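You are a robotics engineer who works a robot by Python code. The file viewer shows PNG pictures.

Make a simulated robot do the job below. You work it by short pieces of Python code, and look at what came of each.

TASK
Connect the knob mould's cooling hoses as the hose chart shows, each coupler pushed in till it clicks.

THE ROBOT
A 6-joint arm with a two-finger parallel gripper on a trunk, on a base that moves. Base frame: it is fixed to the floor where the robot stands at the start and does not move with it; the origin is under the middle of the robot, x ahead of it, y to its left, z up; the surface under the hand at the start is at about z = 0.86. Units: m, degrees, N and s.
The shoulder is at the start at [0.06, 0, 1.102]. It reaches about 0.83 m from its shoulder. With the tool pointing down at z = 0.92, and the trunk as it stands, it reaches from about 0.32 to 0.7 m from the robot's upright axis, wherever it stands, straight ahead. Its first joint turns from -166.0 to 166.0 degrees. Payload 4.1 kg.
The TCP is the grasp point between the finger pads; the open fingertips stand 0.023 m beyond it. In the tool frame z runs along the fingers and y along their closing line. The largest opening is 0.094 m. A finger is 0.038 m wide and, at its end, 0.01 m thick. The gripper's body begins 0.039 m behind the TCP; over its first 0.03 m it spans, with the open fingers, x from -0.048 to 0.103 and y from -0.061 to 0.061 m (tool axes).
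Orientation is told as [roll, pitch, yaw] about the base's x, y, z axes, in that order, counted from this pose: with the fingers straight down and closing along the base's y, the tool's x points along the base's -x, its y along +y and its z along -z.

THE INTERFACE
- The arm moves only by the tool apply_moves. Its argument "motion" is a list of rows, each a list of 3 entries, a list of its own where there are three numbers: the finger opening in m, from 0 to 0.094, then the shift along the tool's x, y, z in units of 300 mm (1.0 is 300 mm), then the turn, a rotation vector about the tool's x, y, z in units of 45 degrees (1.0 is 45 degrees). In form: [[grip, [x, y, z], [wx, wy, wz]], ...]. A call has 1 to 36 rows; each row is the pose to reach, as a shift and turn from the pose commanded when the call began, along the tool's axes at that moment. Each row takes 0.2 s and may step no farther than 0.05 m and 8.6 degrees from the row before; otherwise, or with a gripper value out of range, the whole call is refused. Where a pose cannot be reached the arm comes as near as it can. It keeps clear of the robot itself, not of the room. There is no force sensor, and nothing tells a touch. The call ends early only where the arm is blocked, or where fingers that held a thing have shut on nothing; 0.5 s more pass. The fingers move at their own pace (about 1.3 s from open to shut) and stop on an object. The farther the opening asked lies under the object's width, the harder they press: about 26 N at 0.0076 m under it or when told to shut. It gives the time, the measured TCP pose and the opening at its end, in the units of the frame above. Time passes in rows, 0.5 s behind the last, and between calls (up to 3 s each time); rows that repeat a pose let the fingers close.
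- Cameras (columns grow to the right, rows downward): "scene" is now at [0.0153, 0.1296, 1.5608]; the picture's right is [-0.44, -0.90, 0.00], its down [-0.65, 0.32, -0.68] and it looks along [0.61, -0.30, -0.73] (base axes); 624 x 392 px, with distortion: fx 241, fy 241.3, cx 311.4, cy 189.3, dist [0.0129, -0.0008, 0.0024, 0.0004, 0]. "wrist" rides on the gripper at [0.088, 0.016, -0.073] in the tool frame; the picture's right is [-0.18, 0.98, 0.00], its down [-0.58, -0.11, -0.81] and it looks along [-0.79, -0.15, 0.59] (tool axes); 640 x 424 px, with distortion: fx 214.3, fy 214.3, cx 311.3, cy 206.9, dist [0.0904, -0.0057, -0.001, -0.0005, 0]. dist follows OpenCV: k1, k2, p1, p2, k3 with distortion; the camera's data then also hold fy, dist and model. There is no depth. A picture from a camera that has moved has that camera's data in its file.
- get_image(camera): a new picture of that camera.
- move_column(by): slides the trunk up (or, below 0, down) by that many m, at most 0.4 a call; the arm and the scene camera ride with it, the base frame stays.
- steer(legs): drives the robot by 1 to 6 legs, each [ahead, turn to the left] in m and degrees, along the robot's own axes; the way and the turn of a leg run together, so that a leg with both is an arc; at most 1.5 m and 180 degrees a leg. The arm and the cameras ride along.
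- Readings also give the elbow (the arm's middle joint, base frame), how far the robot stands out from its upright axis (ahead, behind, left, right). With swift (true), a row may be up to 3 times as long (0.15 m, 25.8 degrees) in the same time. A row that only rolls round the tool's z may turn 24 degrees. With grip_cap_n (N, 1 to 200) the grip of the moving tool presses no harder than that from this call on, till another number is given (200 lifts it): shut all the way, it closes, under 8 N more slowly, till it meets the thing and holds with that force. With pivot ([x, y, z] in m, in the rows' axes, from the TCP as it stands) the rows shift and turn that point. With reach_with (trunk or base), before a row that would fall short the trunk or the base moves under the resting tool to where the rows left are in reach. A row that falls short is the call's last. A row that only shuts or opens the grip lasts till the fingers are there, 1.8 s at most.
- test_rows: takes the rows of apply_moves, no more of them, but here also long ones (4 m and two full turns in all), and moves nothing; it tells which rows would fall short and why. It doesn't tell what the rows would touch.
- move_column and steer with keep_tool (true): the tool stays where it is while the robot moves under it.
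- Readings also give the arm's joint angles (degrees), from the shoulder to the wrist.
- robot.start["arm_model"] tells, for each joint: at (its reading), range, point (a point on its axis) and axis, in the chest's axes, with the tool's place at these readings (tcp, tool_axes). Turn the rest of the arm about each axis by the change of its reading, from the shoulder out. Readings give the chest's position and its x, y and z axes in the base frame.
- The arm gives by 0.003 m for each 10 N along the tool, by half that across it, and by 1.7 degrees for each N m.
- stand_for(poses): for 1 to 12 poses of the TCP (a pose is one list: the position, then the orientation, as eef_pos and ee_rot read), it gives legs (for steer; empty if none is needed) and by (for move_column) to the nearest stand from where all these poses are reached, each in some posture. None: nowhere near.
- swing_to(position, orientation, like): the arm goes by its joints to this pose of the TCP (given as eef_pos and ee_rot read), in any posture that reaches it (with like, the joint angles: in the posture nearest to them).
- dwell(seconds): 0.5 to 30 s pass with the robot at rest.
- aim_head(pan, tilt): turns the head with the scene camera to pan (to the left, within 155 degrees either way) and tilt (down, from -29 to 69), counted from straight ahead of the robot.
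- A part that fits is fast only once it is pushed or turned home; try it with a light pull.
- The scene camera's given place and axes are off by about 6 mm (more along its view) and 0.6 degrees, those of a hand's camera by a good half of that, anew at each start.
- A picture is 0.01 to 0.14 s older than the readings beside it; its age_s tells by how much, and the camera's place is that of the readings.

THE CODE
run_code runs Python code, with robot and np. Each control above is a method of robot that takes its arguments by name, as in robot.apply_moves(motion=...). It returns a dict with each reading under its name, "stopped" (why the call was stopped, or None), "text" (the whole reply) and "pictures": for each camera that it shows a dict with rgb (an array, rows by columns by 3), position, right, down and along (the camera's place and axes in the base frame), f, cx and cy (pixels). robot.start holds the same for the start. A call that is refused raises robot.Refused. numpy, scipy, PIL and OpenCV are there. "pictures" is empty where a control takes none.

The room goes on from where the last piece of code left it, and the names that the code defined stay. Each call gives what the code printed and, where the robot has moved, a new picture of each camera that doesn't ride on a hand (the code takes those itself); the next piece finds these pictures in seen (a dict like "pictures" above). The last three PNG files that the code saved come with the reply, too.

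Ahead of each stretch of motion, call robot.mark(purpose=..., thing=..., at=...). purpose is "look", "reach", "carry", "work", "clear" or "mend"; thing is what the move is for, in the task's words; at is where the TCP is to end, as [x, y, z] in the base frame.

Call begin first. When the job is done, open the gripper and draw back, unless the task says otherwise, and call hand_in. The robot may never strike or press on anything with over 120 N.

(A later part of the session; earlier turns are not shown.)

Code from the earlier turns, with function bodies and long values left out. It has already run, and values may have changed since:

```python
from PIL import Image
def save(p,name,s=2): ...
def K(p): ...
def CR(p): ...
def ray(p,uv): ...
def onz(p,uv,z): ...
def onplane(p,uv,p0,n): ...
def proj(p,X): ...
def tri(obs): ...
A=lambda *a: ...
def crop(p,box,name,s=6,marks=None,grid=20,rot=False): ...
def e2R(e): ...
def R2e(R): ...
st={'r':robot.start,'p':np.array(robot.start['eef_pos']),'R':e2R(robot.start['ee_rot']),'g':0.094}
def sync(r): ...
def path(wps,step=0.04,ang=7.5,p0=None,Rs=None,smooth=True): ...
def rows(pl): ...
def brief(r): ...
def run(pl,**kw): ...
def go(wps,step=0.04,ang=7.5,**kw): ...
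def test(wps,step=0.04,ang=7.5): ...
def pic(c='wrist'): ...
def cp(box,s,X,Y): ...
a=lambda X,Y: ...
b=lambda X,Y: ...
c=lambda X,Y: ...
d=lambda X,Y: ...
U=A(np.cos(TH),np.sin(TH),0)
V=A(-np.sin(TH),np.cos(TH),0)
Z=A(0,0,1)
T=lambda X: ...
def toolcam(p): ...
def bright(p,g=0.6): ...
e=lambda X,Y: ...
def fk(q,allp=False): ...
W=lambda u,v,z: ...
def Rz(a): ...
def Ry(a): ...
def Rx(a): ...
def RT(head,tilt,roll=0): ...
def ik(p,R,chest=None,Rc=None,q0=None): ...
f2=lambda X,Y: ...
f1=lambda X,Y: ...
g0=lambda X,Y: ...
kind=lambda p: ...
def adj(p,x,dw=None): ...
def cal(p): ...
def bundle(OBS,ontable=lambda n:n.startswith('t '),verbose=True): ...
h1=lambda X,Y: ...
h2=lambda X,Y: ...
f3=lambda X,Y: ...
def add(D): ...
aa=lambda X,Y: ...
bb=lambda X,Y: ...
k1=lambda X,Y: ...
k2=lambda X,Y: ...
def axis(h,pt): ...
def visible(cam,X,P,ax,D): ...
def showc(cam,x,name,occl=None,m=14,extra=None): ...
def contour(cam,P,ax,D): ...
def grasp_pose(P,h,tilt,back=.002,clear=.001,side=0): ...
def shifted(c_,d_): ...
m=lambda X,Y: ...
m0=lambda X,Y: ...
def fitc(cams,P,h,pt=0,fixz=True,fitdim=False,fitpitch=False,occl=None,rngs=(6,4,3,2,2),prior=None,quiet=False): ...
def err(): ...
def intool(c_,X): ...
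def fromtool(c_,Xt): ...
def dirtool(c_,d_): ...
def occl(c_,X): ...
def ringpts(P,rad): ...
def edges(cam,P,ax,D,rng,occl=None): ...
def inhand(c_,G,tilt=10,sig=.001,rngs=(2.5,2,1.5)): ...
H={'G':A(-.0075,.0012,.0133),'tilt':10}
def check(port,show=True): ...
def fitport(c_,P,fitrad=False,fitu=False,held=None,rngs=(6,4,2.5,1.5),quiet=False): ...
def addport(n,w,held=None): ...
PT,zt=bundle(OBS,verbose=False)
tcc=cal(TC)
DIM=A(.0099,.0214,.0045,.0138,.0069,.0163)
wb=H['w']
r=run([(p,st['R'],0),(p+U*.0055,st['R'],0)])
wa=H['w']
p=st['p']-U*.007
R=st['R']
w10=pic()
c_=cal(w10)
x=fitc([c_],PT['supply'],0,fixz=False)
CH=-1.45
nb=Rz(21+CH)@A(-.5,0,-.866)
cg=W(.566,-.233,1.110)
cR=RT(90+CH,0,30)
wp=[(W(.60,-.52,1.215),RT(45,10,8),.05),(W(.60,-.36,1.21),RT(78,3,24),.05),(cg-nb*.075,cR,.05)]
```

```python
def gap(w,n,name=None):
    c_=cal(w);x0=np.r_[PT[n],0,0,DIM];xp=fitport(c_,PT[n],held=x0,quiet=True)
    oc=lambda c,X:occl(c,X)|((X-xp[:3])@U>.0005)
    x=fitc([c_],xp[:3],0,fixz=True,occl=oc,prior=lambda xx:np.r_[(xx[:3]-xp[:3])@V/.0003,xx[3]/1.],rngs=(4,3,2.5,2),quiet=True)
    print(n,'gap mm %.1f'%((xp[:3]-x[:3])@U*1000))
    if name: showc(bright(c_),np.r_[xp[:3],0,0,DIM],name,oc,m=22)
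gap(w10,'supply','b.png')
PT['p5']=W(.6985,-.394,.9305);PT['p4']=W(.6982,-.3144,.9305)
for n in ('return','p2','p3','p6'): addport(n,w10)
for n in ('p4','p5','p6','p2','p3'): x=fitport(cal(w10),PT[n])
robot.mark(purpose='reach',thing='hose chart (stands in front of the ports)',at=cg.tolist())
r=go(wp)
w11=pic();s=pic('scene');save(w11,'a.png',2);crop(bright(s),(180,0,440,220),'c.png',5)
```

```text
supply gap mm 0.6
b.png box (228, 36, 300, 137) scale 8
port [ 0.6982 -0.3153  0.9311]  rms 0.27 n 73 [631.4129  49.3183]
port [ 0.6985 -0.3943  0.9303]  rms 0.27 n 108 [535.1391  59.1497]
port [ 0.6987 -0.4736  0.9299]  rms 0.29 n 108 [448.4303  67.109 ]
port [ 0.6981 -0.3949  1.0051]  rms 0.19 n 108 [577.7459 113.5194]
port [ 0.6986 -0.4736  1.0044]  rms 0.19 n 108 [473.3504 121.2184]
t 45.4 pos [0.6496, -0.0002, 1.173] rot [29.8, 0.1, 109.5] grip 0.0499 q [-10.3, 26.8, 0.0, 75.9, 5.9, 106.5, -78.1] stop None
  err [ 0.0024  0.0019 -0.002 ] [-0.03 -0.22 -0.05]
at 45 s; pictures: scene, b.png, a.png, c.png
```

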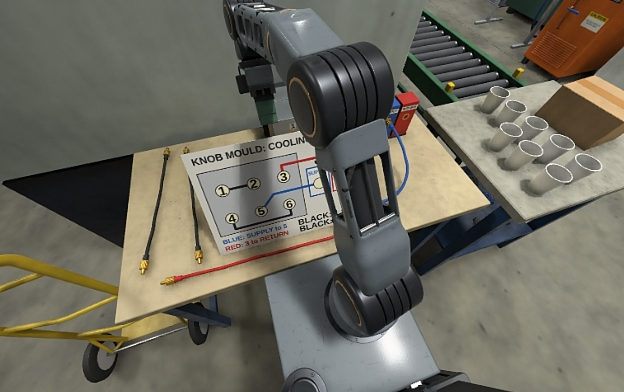

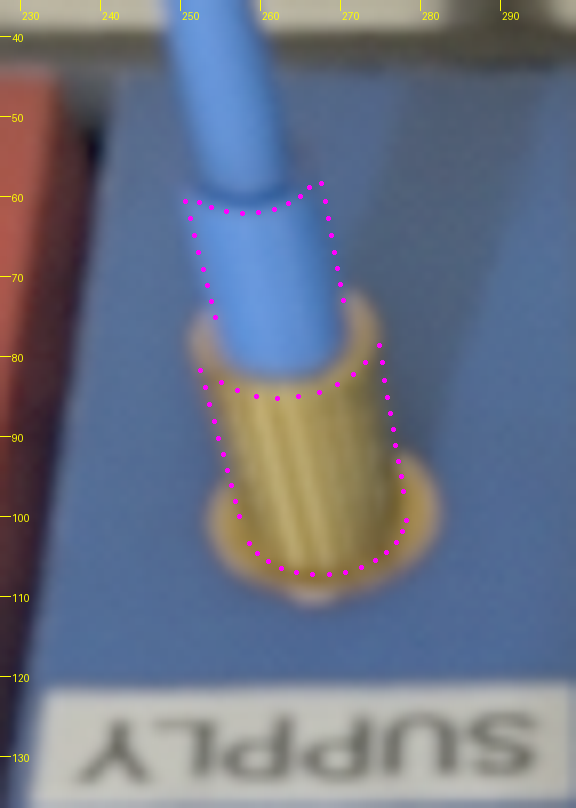

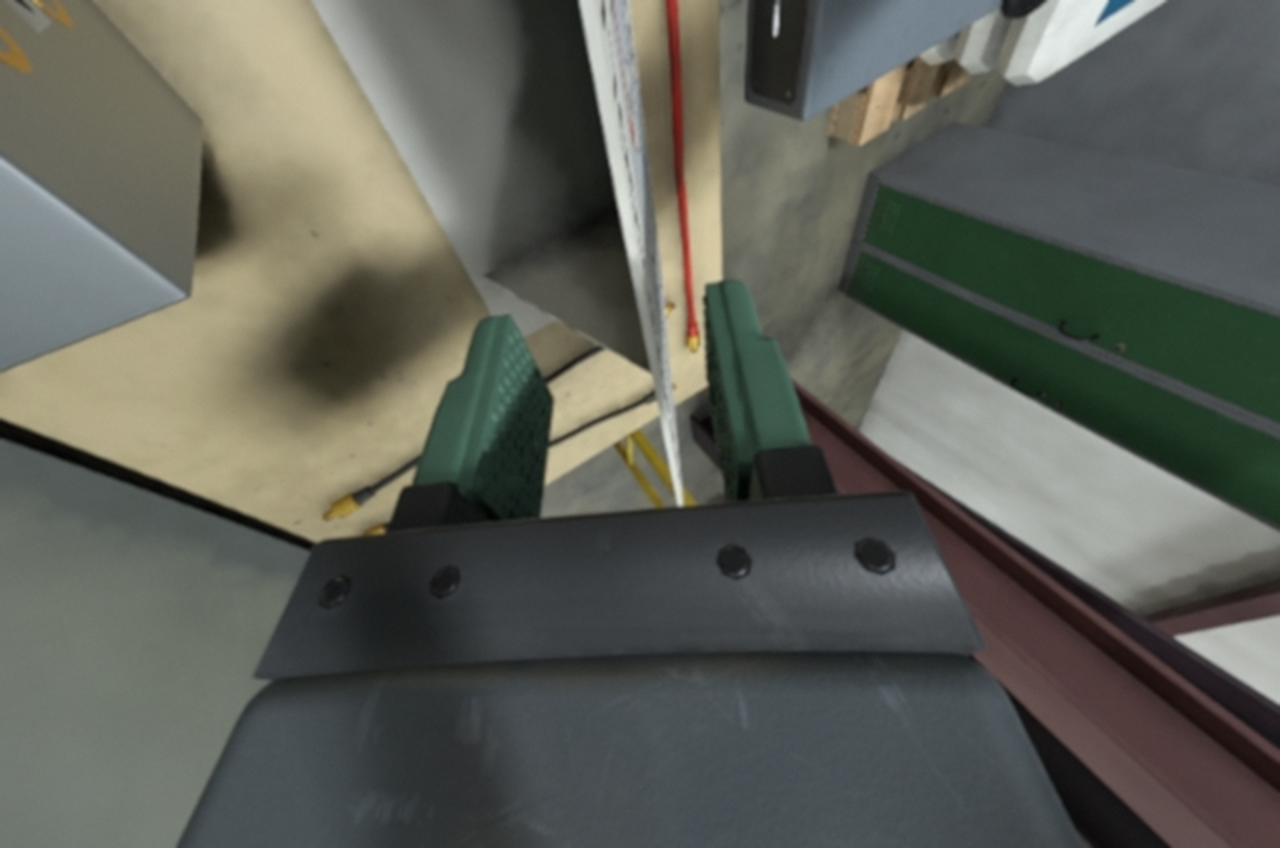

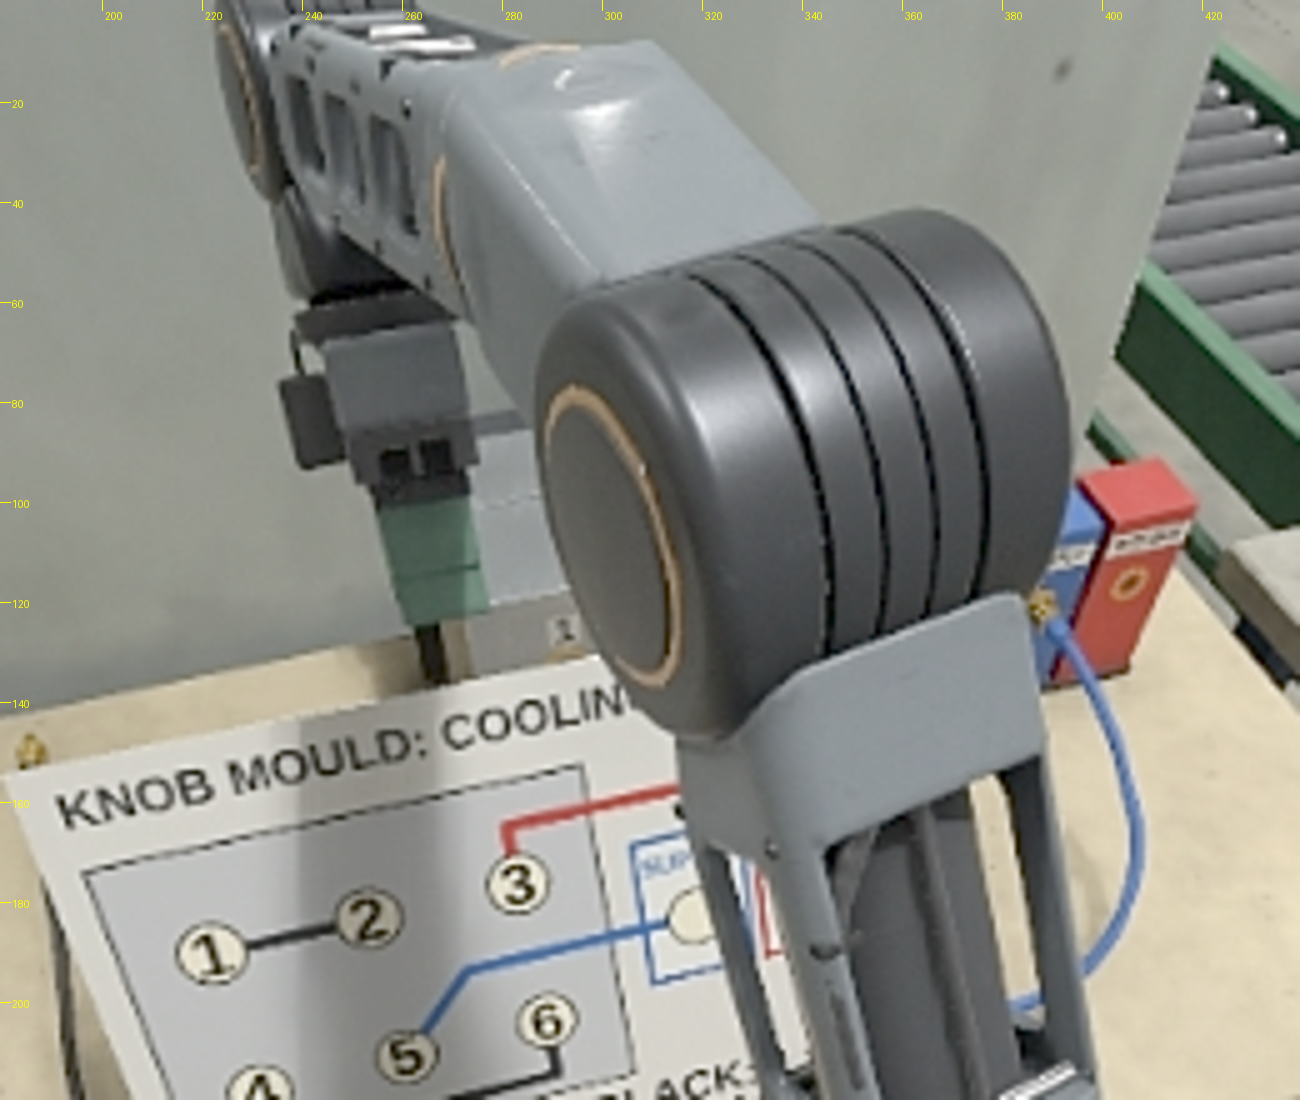

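```python
w11=pic();c11=cal(w11);s11=pic('scene');ts=toolcam(cal(s11))
for uv in [(278,380),(300,467),(343,462),(325,372),(292,315),(405,625),(490,612)]:
    print(uv,[onplane(ts,cp((180,0),5,*uv),A(0,y,0),A(0,1,0)) for y in(-.015,0,.015,.03)])
for uv in [(488,275),(515,335),(555,322),(312,0),(615,205)]: print('foot',T(onz(c11,A(*uv)/2,zt+.003)))
g0_=onz(c11,A(488,275)/2,zt+.003)
print('gusset top',T(onplane(c11,A(648,371)/2,g0_,V)),T(onplane(c11,A(560,318)/2,g0_,V)))
E=np.array([PT['chart TL']*(1-t)+PT['chart TR']*t for t in np.linspace(0,.75,16)]+[PT['chart BL']*(1-t)+PT['chart BR']*t for t in np.linspace(0,.75,8)]+[PT['foot'],PT['mould TL']])
crop(bright(w11),(60,0,420,270),'a.png',4,marks=proj(c11,E))
for uv in [(578,0),(618,230),(678,500)]: X=onz(c11,A(*uv)/2,1.129);print('top',T(X),intool(c11,X))
print('plate',T(onplane(c11,A(745,97)/2,W(0,-.128,0),V)),T(onplane(c11,A(806,118)/2,W(0,-.128,0),V)))
```

```text
(278, 380) [array([-0.0484, -0.015 , -0.0856]), array([-0.0479,  0.    , -0.0857]), array([-0.0475,  0.015 , -0.0859]), array([-0.0471,  0.03  , -0.0861])]
(300, 467) [array([-0.0486, -0.015 , -0.05  ]), array([-0.0481,  0.    , -0.0511]), array([-0.0477,  0.015 , -0.0522]), array([-0.0473,  0.03  , -0.0532])]
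(343, 462) [array([-0.0296, -0.015 , -0.0492]), array([-0.0296,  0.    , -0.0503]), array([-0.0296,  0.015 , -0.0514]), array([-0.0297,  0.03  , -0.0524])]
(325, 372) [array([-0.028 , -0.015 , -0.0859]), array([-0.0281,  0.    , -0.086 ]), array([-0.0281,  0.015 , -0.0862]), array([-0.0282,  0.03  , -0.0864])]
(292, 315) [array([-0.0359, -0.015 , -0.1091]), array([-0.0358,  0.    , -0.1087]), array([-0.0356,  0.015 , -0.1083]), array([-0.0355,  0.03  , -0.1078])]
(405, 625) [array([-0.0191, -0.015 ,  0.0263]), array([-0.0194,  0.    ,  0.0234]), array([-0.0197,  0.015 ,  0.0204]), array([-0.02  ,  0.03  ,  0.0174])]
(490, 612) [array([ 0.0223, -0.015 ,  0.0278]), array([ 0.021 , -0.    ,  0.0248]), array([0.0197, 0.015 , 0.0218]), array([0.0183, 0.03  , 0.0188])]
foot [ 0.6017 -0.102   0.8665]
foot [ 0.6075 -0.0301  0.8665]
foot [ 0.5629 -0.0199  0.8665]
foot [ 0.6118 -0.2811  0.8665]
foot [ 0.4634 -0.1048  0.8665]
gusset top [ 0.5495 -0.102   1.0617] [ 0.5743 -0.102   0.9678]
top [ 0.5733 -0.2974  1.129 ] [0.0649 0.0052 0.0531]
top [ 0.5759 -0.2484  1.129 ] [0.0159 0.0039 0.0523]
top [ 0.5779 -0.0496  1.129 ] [-0.1829  0.0062  0.0531]
plate [ 0.302  -0.128   0.8536] [ 0.3028 -0.128   0.9338]
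at 45 s; pictures: a.png
```

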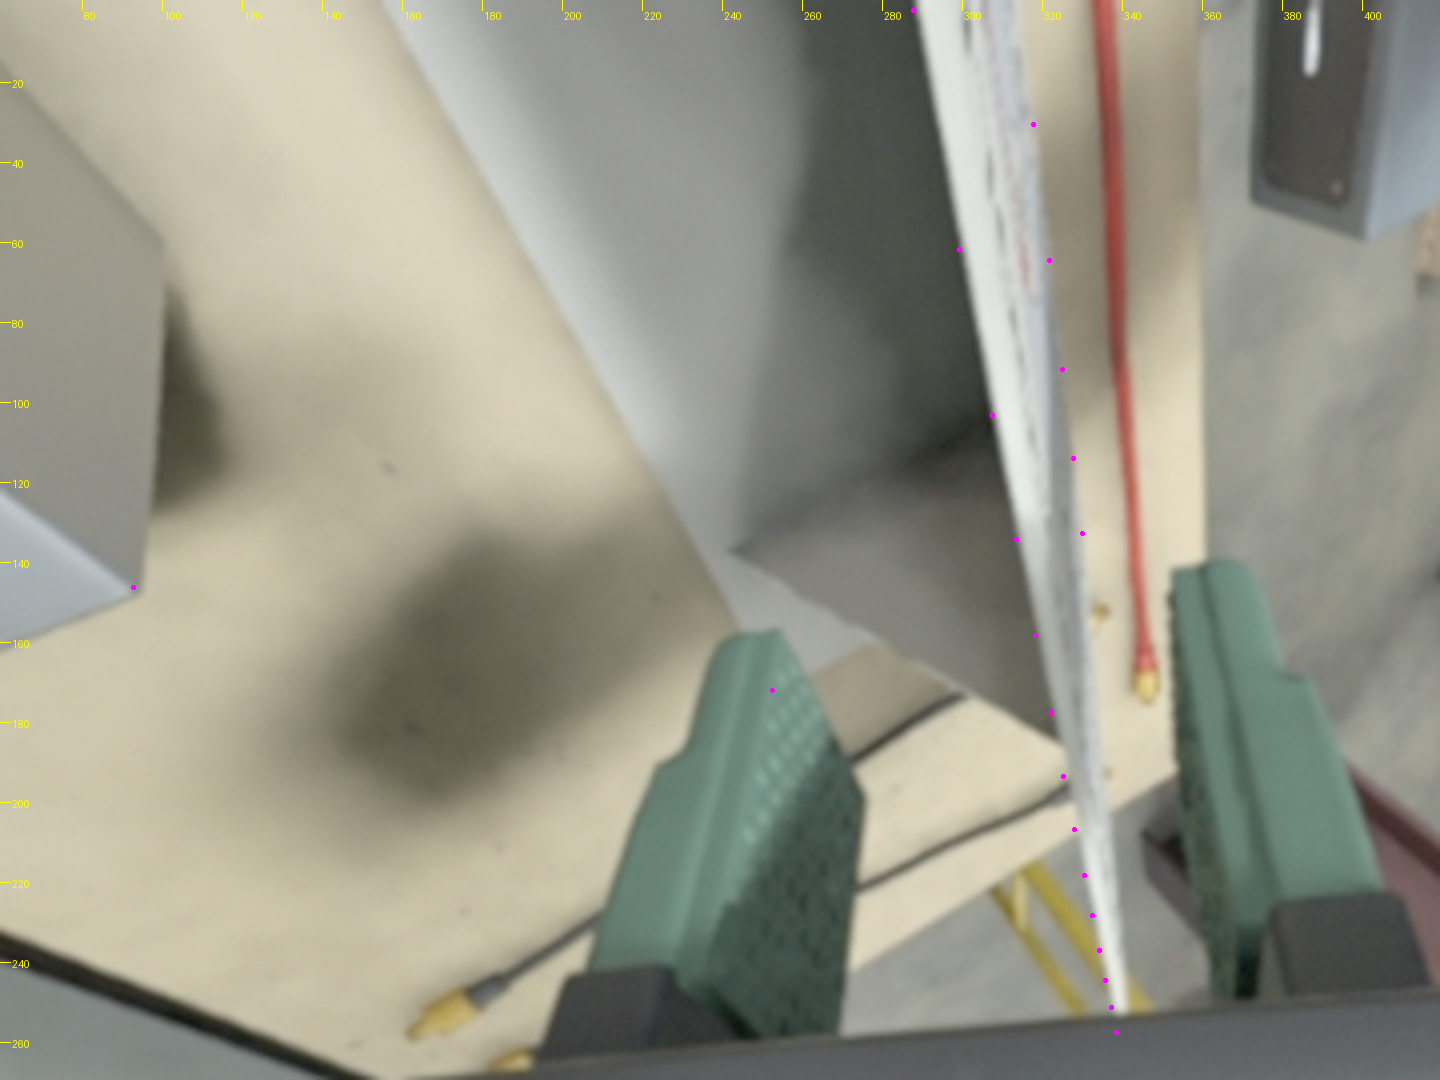

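```python
p=st['p']+cR@A(0,.002,.075)
r=run(path([(p,cR,.034)],step=.03)+[(p,cR,0)])
wa=pic();sa=pic('scene');chart_grip=(np.array(r['eef_pos']),p.copy())
robot.mark(purpose='carry',thing='hose chart, aside to free the ports',at=W(.70,-.152,1.11).tolist())
r=run([(p+Z*.003,cR,0),(p+Z*.007,cR,0)])
wb=pic();sb=pic('scene')
print(np.array(r['eef_pos'])-chart_grip[0])
crop(bright(wa),(60,0,460,270),'a.png',3.5);crop(bright(wb),(60,0,460,270),'b.png',3.5)
Image.fromarray(np.clip(128+2*(sb['rgb'].astype(int)-sa['rgb']),0,255).astype('uint8')).resize((1248,784)).save('c.png')
```

```text
t 47.5 pos [0.6113, -0.0125, 1.1102] rot [29.9, 0.1, 109.4] grip 0.0028 q [-11.4, 22.3, 0.0, 93.7, 6.3, 93.3, -78.4] stop None
  err [ 0.001   0.0028 -0.0008] [-0.06 -0.13 -0.15]
t 48.4 pos [0.612, -0.0129, 1.1147] rot [29.6, -0.1, 109.5] grip 0.0028 q [-11.5, 21.7, 0.0, 93.4, 6.4, 93.9, -78.4] stop None
  err [ 0.0017  0.0024 -0.0033] [ 0.23 -0.34 -0.05]
[ 0.0007 -0.0004  0.0045]
at 48 s; pictures: scene, a.png, b.png, c.png
```

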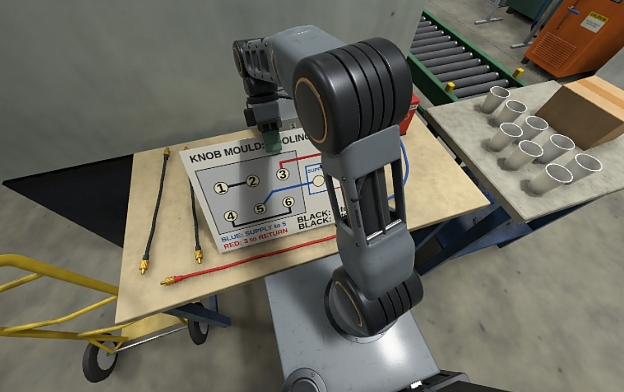

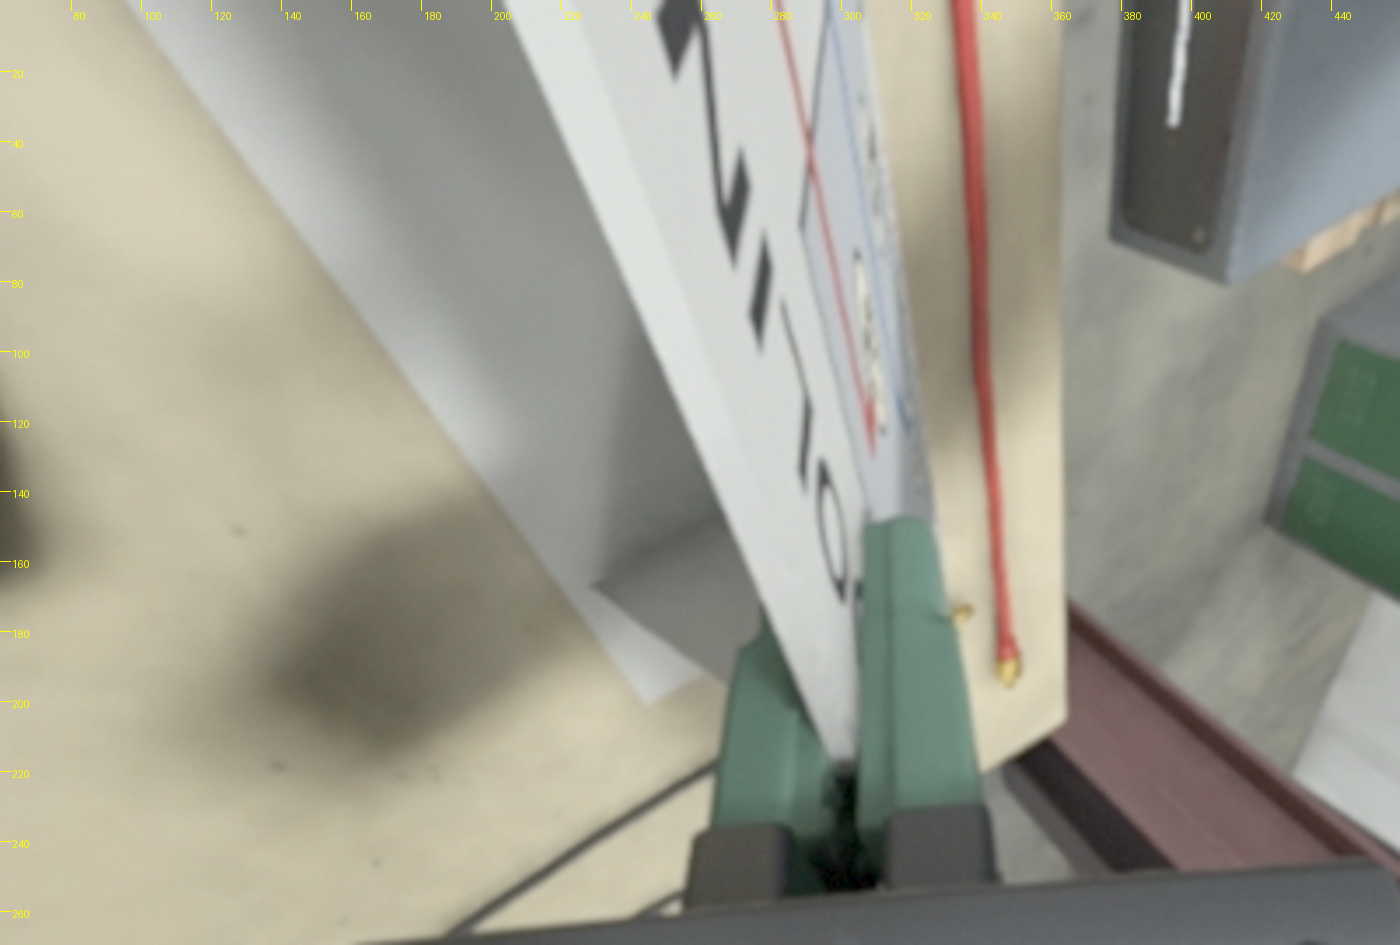

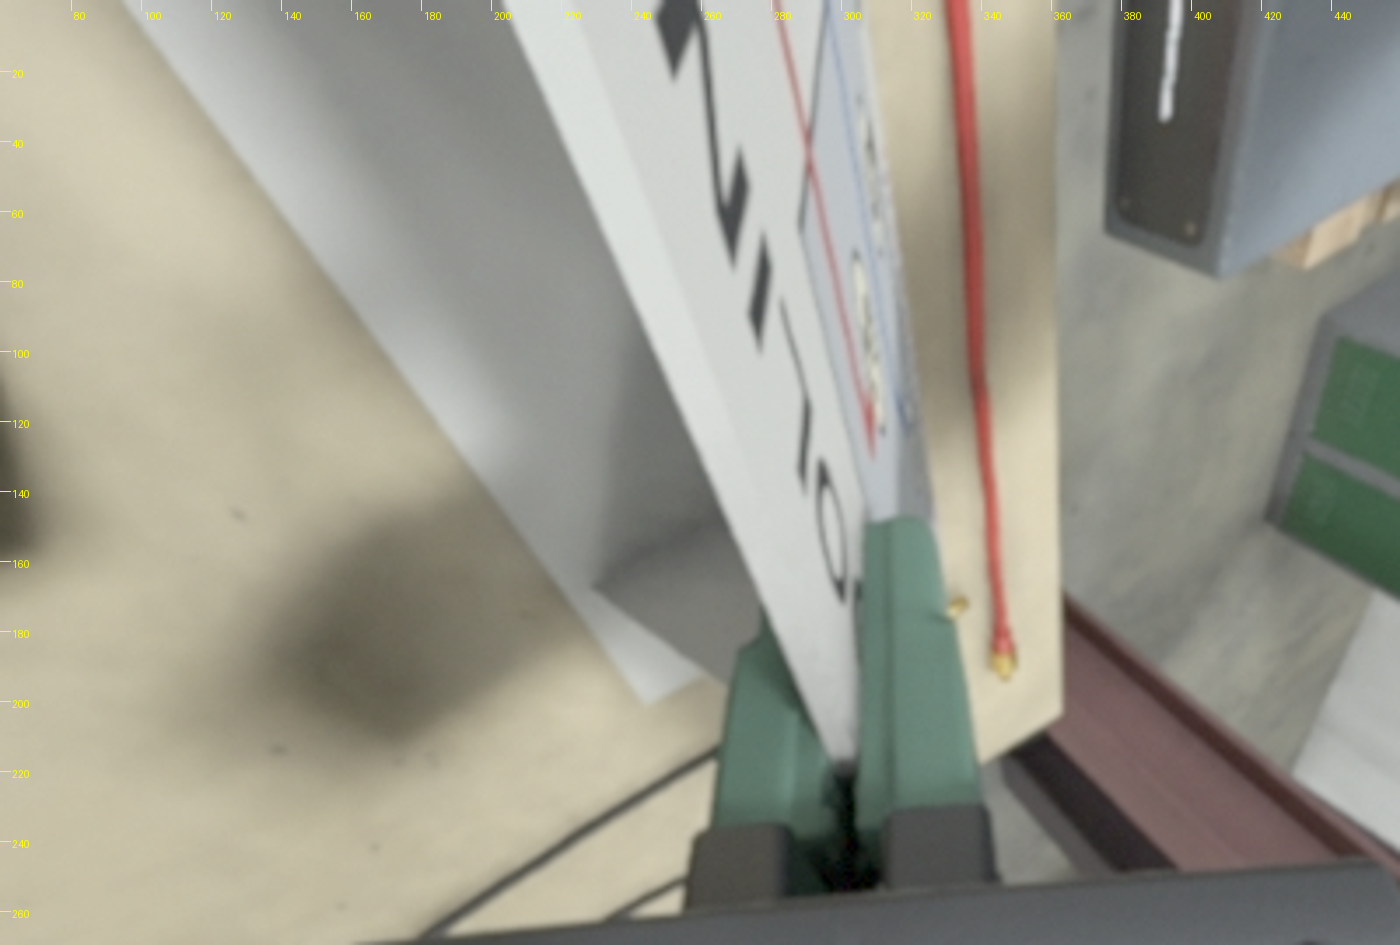

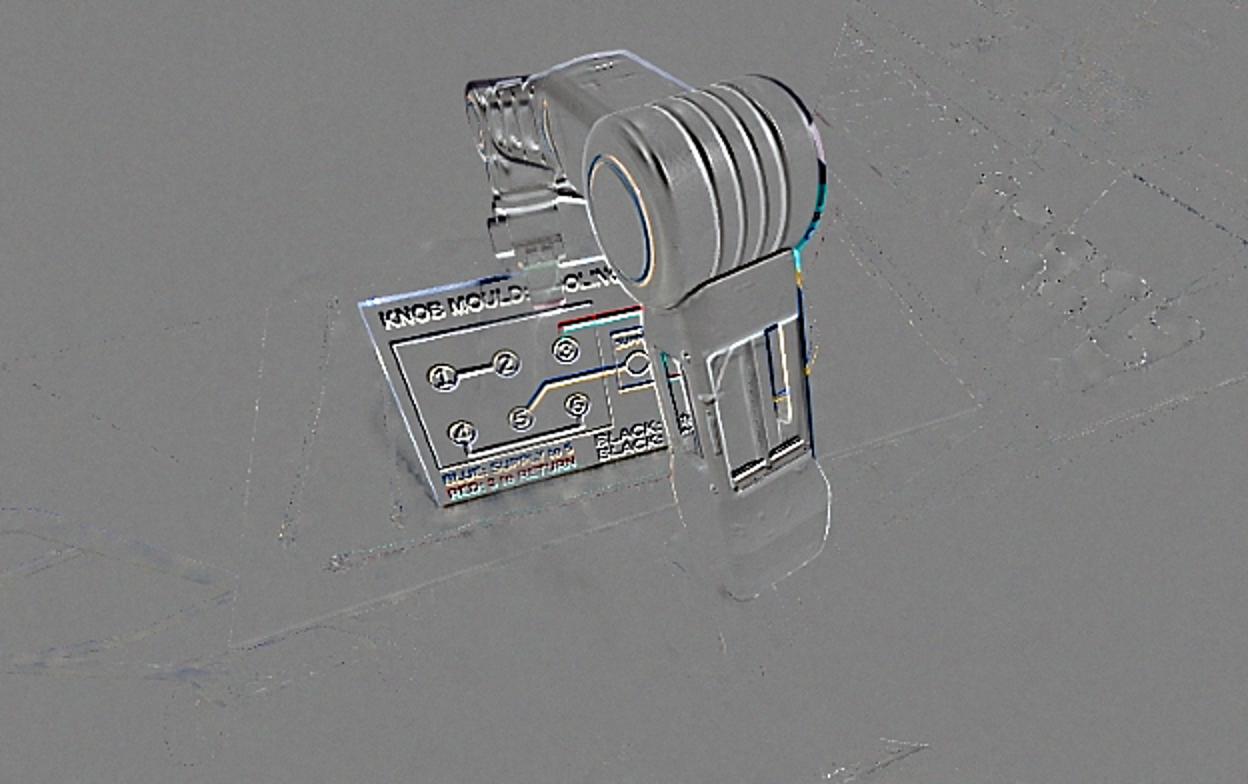

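```python
cz=chart_grip[1][2];print(T(chart_grip[0]),T(chart_grip[1]))
CRot=lambda a:RT(90+a,0,30)
wp=[(W(.562,-.225,cz+.03),CRot(CH),0),(W(.565,-.13,cz+.035),CRot(-10),0),(W(.60,-.09,cz+.035),CRot(-35),0)]
wp2=[(W(.66,-.115,cz+.035),CRot(-68),0),(W(.695,-.152,cz+.03),CRot(-90),0),(W(.695,-.152,cz+.001),CRot(-90),0)]
test(wp+wp2)
r=go(wp,step=.022,ang=4.5)
s=pic('scene');save(s,'a.png',2.3);save(pic(),'b.png',1.6)
```

```text
[ 0.5662 -0.2307  1.1102] [ 0.5643 -0.233   1.111 ]
every row is in reach
t 51.4 pos [0.5947, 0.1316, 1.1436] rot [29.9, -0.1, 75.9] grip 0.0028 q [-21.1, 28.7, 0.0, 77.9, 24.5, 91.0, -37.4] stop None
  err [ 0.0023  0.0006 -0.0024] [ 0.07 -0.12 -0.1 ]
at 51 s; pictures: scene, a.png, b.png
```

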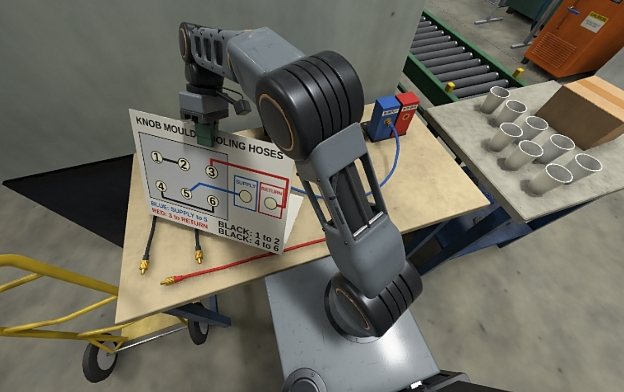

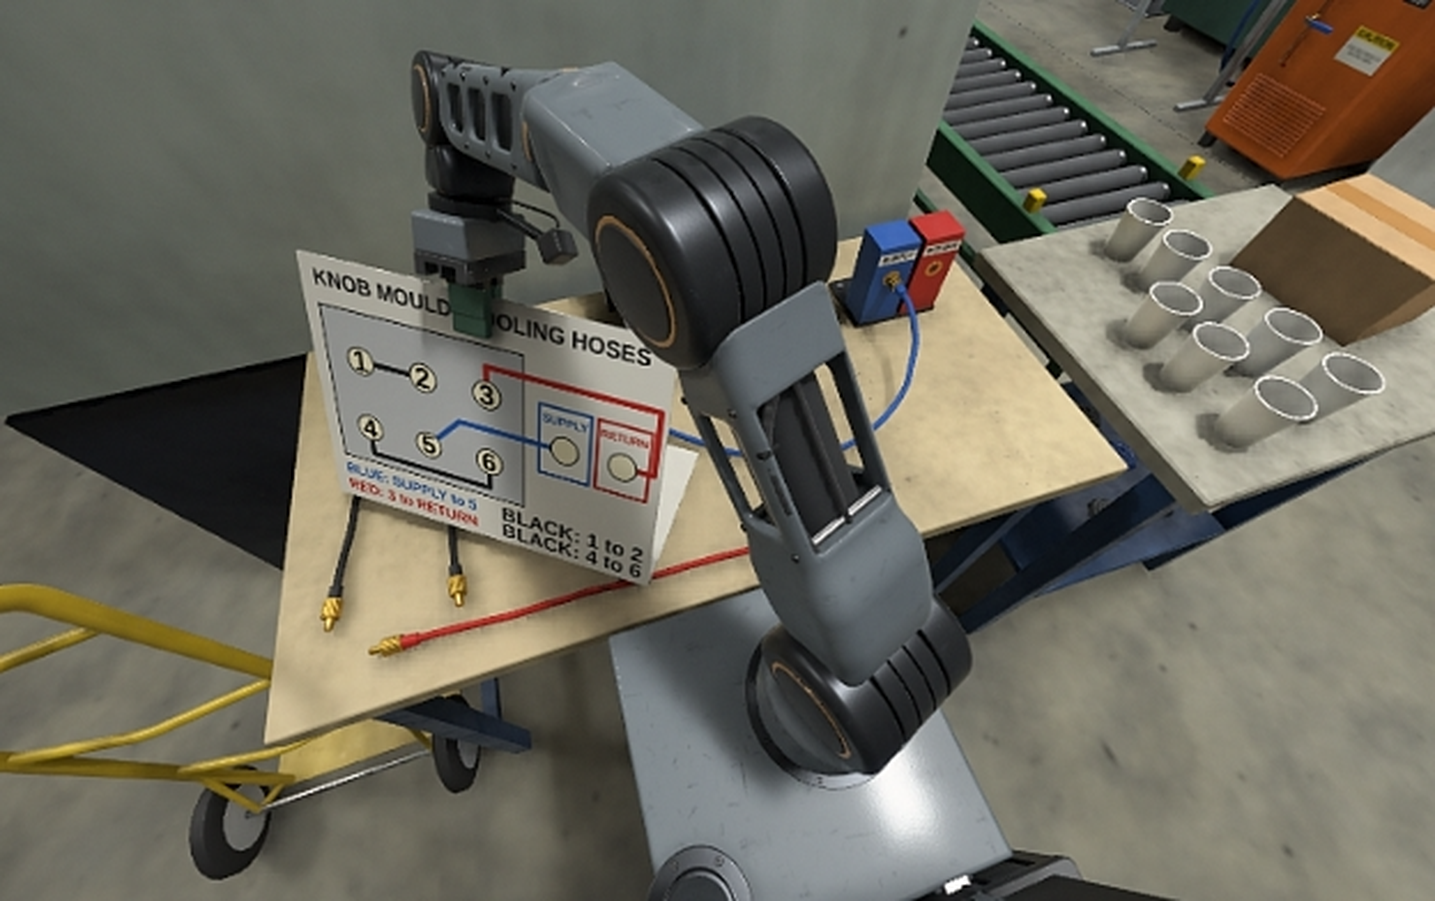

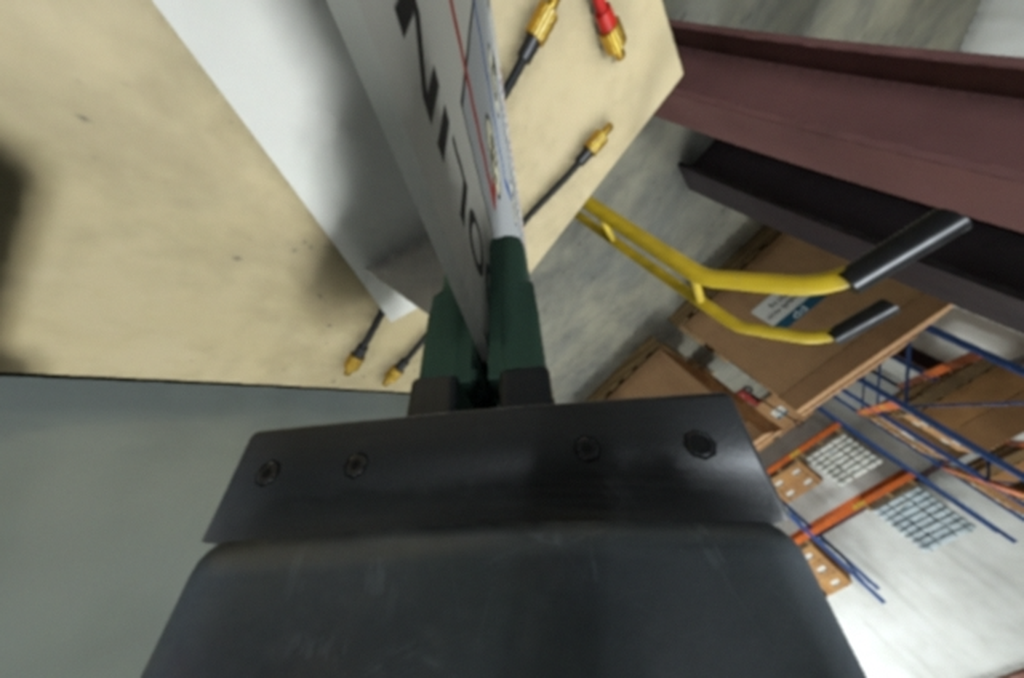

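```python
s=pic('scene');cs=cal(s)
for uv in [(670,430),(700,446),(738,454),(845,447),(880,425)]: print(T(onz(cs,A(*uv)/2.3-.3,zt+.006)))
def chartpts(p,a):
    R=Rz(21+a);return np.array([p+R@A(x_,y_,z_) for x_,y_,z_ in [(-.146,.21,-.246),(-.146,-.21,-.246),(.052,-.21,-.246),(.052,.21,-.246),(.01,.21,.019),(.01,-.21,.019)]])
C=chartpts(np.array(st['r']['eef_pos']),-35);print([T(c_) for c_ in C])
crop(s,(240,110,420,270),'a.png',7,marks=proj(cs,C))
```

```text
[ 0.5919 -0.2686  0.8695]
[ 0.5522 -0.3024  0.8695]
[ 0.523  -0.3502  0.8695]
[ 0.4879 -0.501   0.8695]
[ 0.5073 -0.5668  0.8695]
[array([0.6032, 0.1655, 0.8976]), array([ 0.3623, -0.1785,  0.8976]), array([ 0.5245, -0.2921,  0.8976]), array([0.7654, 0.0519, 0.8976]), array([0.731 , 0.076 , 1.1626]), array([ 0.4901, -0.268 ,  1.1626])]
at 51 s; pictures: a.png
```

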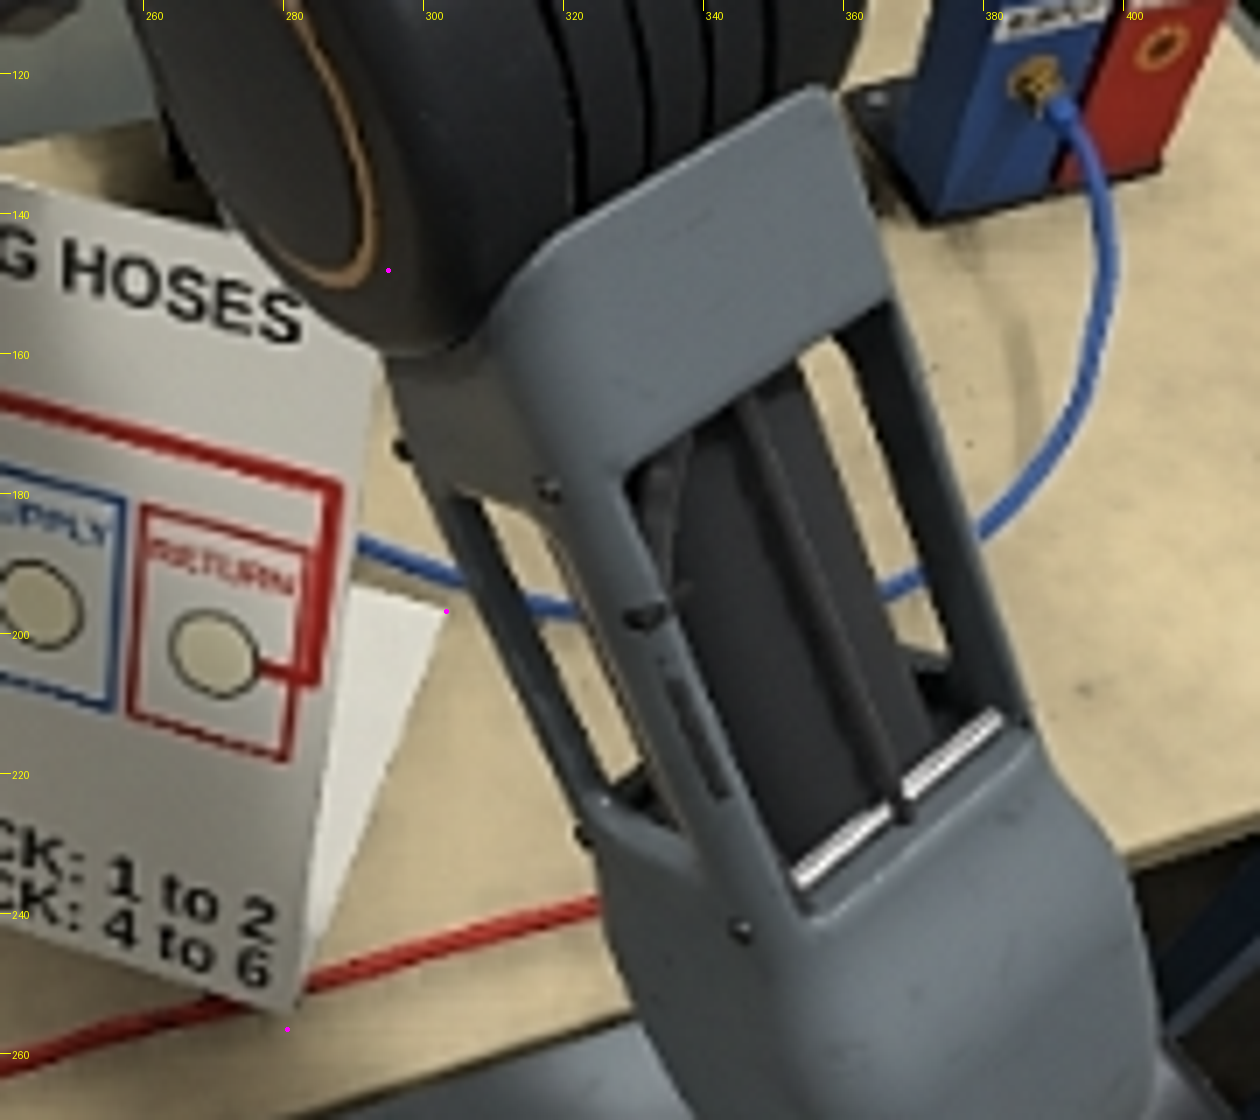

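```python
r=go([(W(.66,-.11,cz+.035),CRot(-68),0),(W(.695,-.145,cz+.03),CRot(-90),0)],step=.022,ang=5)
s=pic('scene');C=chartpts(np.array(st['r']['eef_pos'])-Z*.028,-90);crop(s,(110,60,430,310),'a.png',4.5,marks=proj(cal(s),C[:4]));save(pic(),'b.png',2)
```

```text
t 54.1 pos [0.7007, 0.1148, 1.1396] rot [29.7, -0.3, 21.3] grip 0.0028 q [-10.6, 28.2, 0.0, 79.3, 31.3, 69.6, -0.2] stop None
  err [-0.0001  0.0011 -0.0014] [-0.17 -0.39  0.3 ]
at 54 s; pictures: scene, a.png, b.png
```

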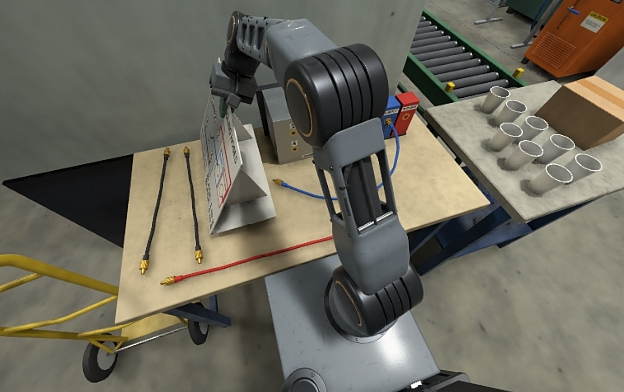

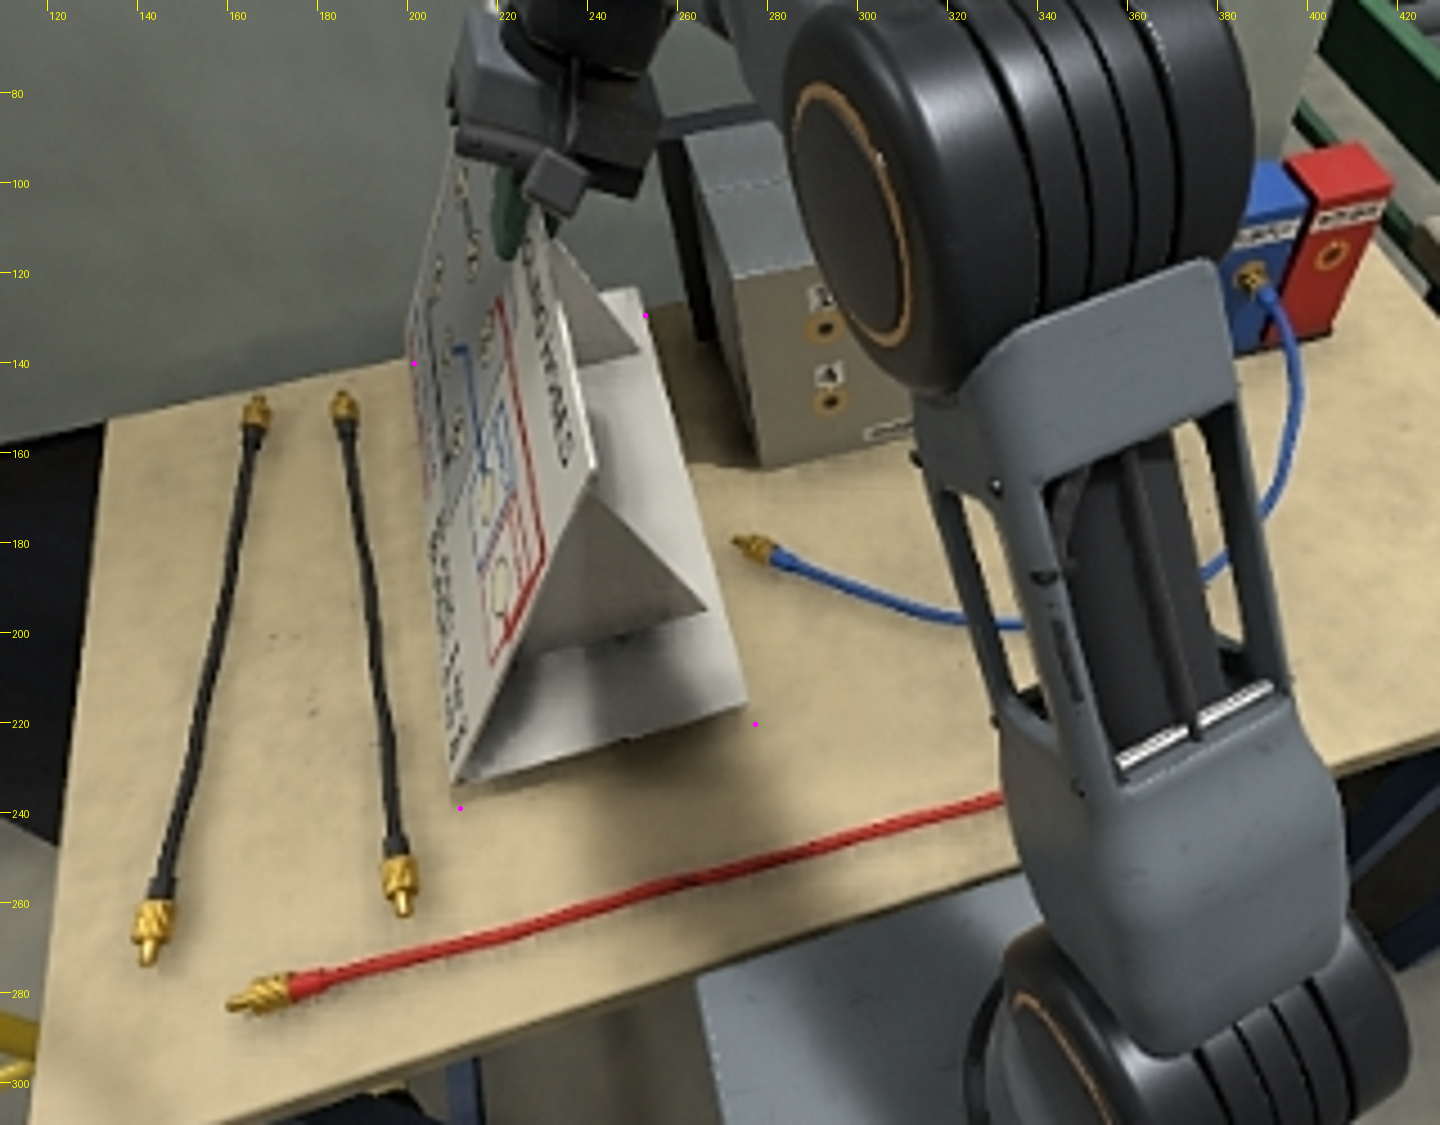

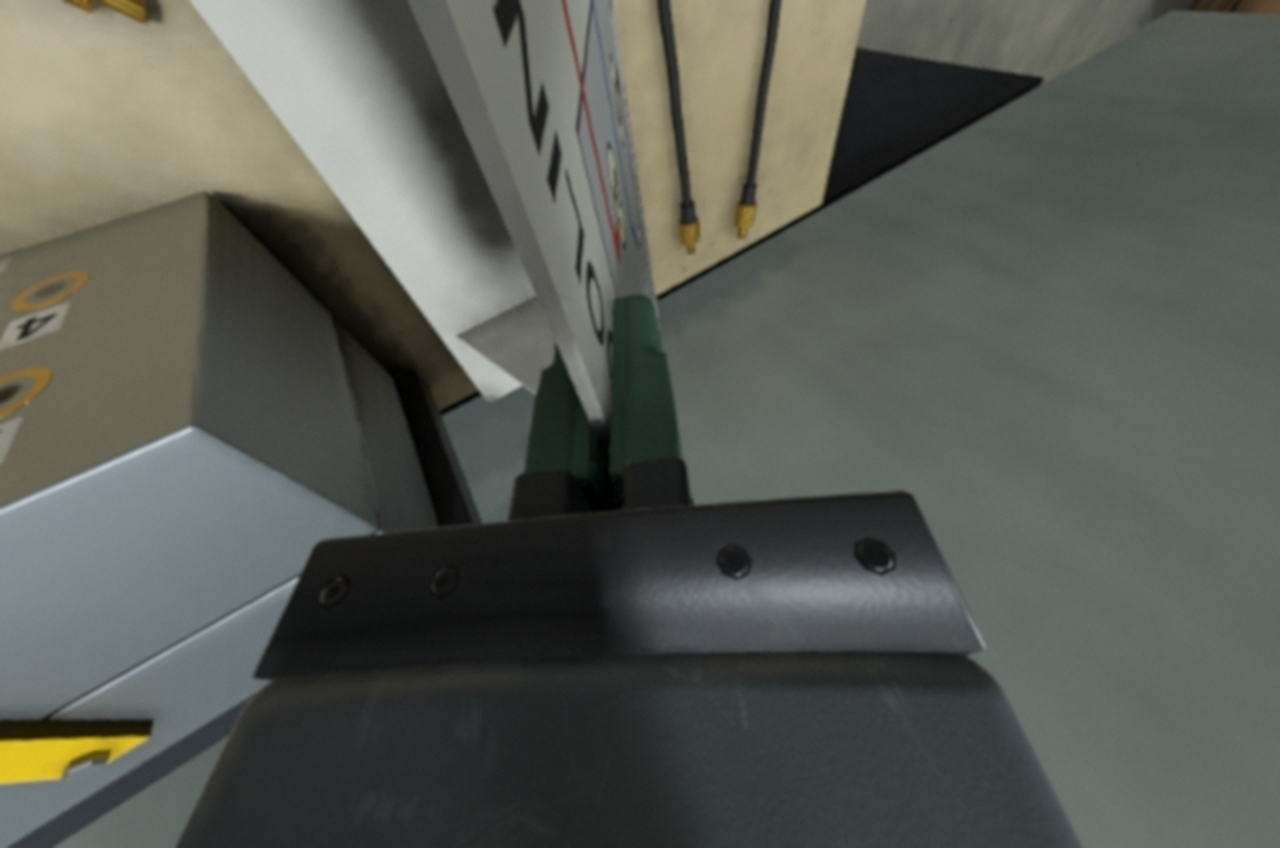

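```python
cs=cal(s);q=lambda X,Y:cp((110,60),4.5,X,Y)
tipP=onz(cs,q(732,541),zt+.011);fr=onz(cs,q(795,563),zt+.011);d_=T(tipP-fr);hB=np.degrees(np.arctan2(d_[1],d_[0]));PB=tipP-axis(hB,0)*.014;print(T(PB),hB)
pd=W(.695,-.145,cz-.0003);Rd=CRot(-90)
r=run(path([(pd,Rd,0)],step=.01)+[(pd,Rd,.04)]);chart_park=(np.array(r['eef_pos']),pd.copy(),Rd)
robot.mark(purpose='reach',thing='blue hose, free coupler',at=grasp_pose(PB,hB,15)[0].tolist())
up=pd-Rd[:,2]*.07
wp=[(up,Rd,.045),(W(.66,-.245,1.18),RT(15,6,18),.045),(W(.60,-.275,1.08),RT(38,13,2),.045),(W(.592,-.257,.965),RT(hB,15),.045)];test(wp)
```

```text
[ 0.6263 -0.2251  0.8745] 50.00121679311097
t 56.0 pos [0.7019, 0.1154, 1.1101] rot [30.1, 0.0, 20.8] grip 0.0398 q [-10.6, 29.6, 0.0, 82.4, 32.7, 65.8, -2.5] stop None
  err [ 0.0011  0.0017 -0.0006] [ 0.09  0.04 -0.2 ]
every row is in reach
at 56 s; pictures: scene
```

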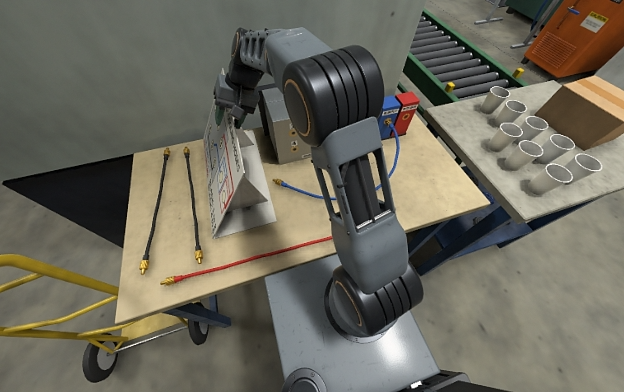

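```python
def grasp_pose(P,h,tilt,fwd):
    t=np.radians(tilt);p=P-axis(h,0)*fwd;p[2]=P[2]+.0175*np.cos(t)+.019*np.sin(t)-.0099+.0006
    return p,RT(h,tilt)
gp,gR=grasp_pose(PB,hB,16,.0345)
wp[-1]=(gp+Z*.05,gR,.045);wp[-2]=(W(.60,-.272,1.08),RT(40,14,2),.045)
r=go(wp)
wA=pic();cA=cal(wA);zt=.8643
PB[2]=zt+.01
x=fitc([cA],PB,hB,occl=occl,rngs=(10,7,4,3,2));x2=fitc([cA],x[:3],x[3],fixz=False,occl=occl);showc(bright(cA),x,'a.png',occl);save(wA,'b.png',2)
```

```text
t 59.1 pos [0.6538, -0.0173, 0.9355] rot [-0.2, -16.2, 71.1] grip 0.0445 q [-5.8, 25.5, 0.0, 121.5, 28.4, 23.8, -69.4] stop None
  err [-0.0004  0.001  -0.0018] [ 0.13 -0.25  0.04]
fit [ 0.6266 -0.2269  0.8743] head 44.4 pitch -0.0 dim  rms 0.49 n 73 sd [0.0002 0.0002 0.     0.4447 0.001 ] []
fit [ 0.6237 -0.2294  0.8771] head 45.0 pitch -0.0 dim  rms 0.43 n 72 sd [0.0006 0.0011 0.0009 0.4271 0.001 ] []
a.png box (279, 87, 337, 169) scale 10
at 59 s; pictures: scene, a.png, b.png
```

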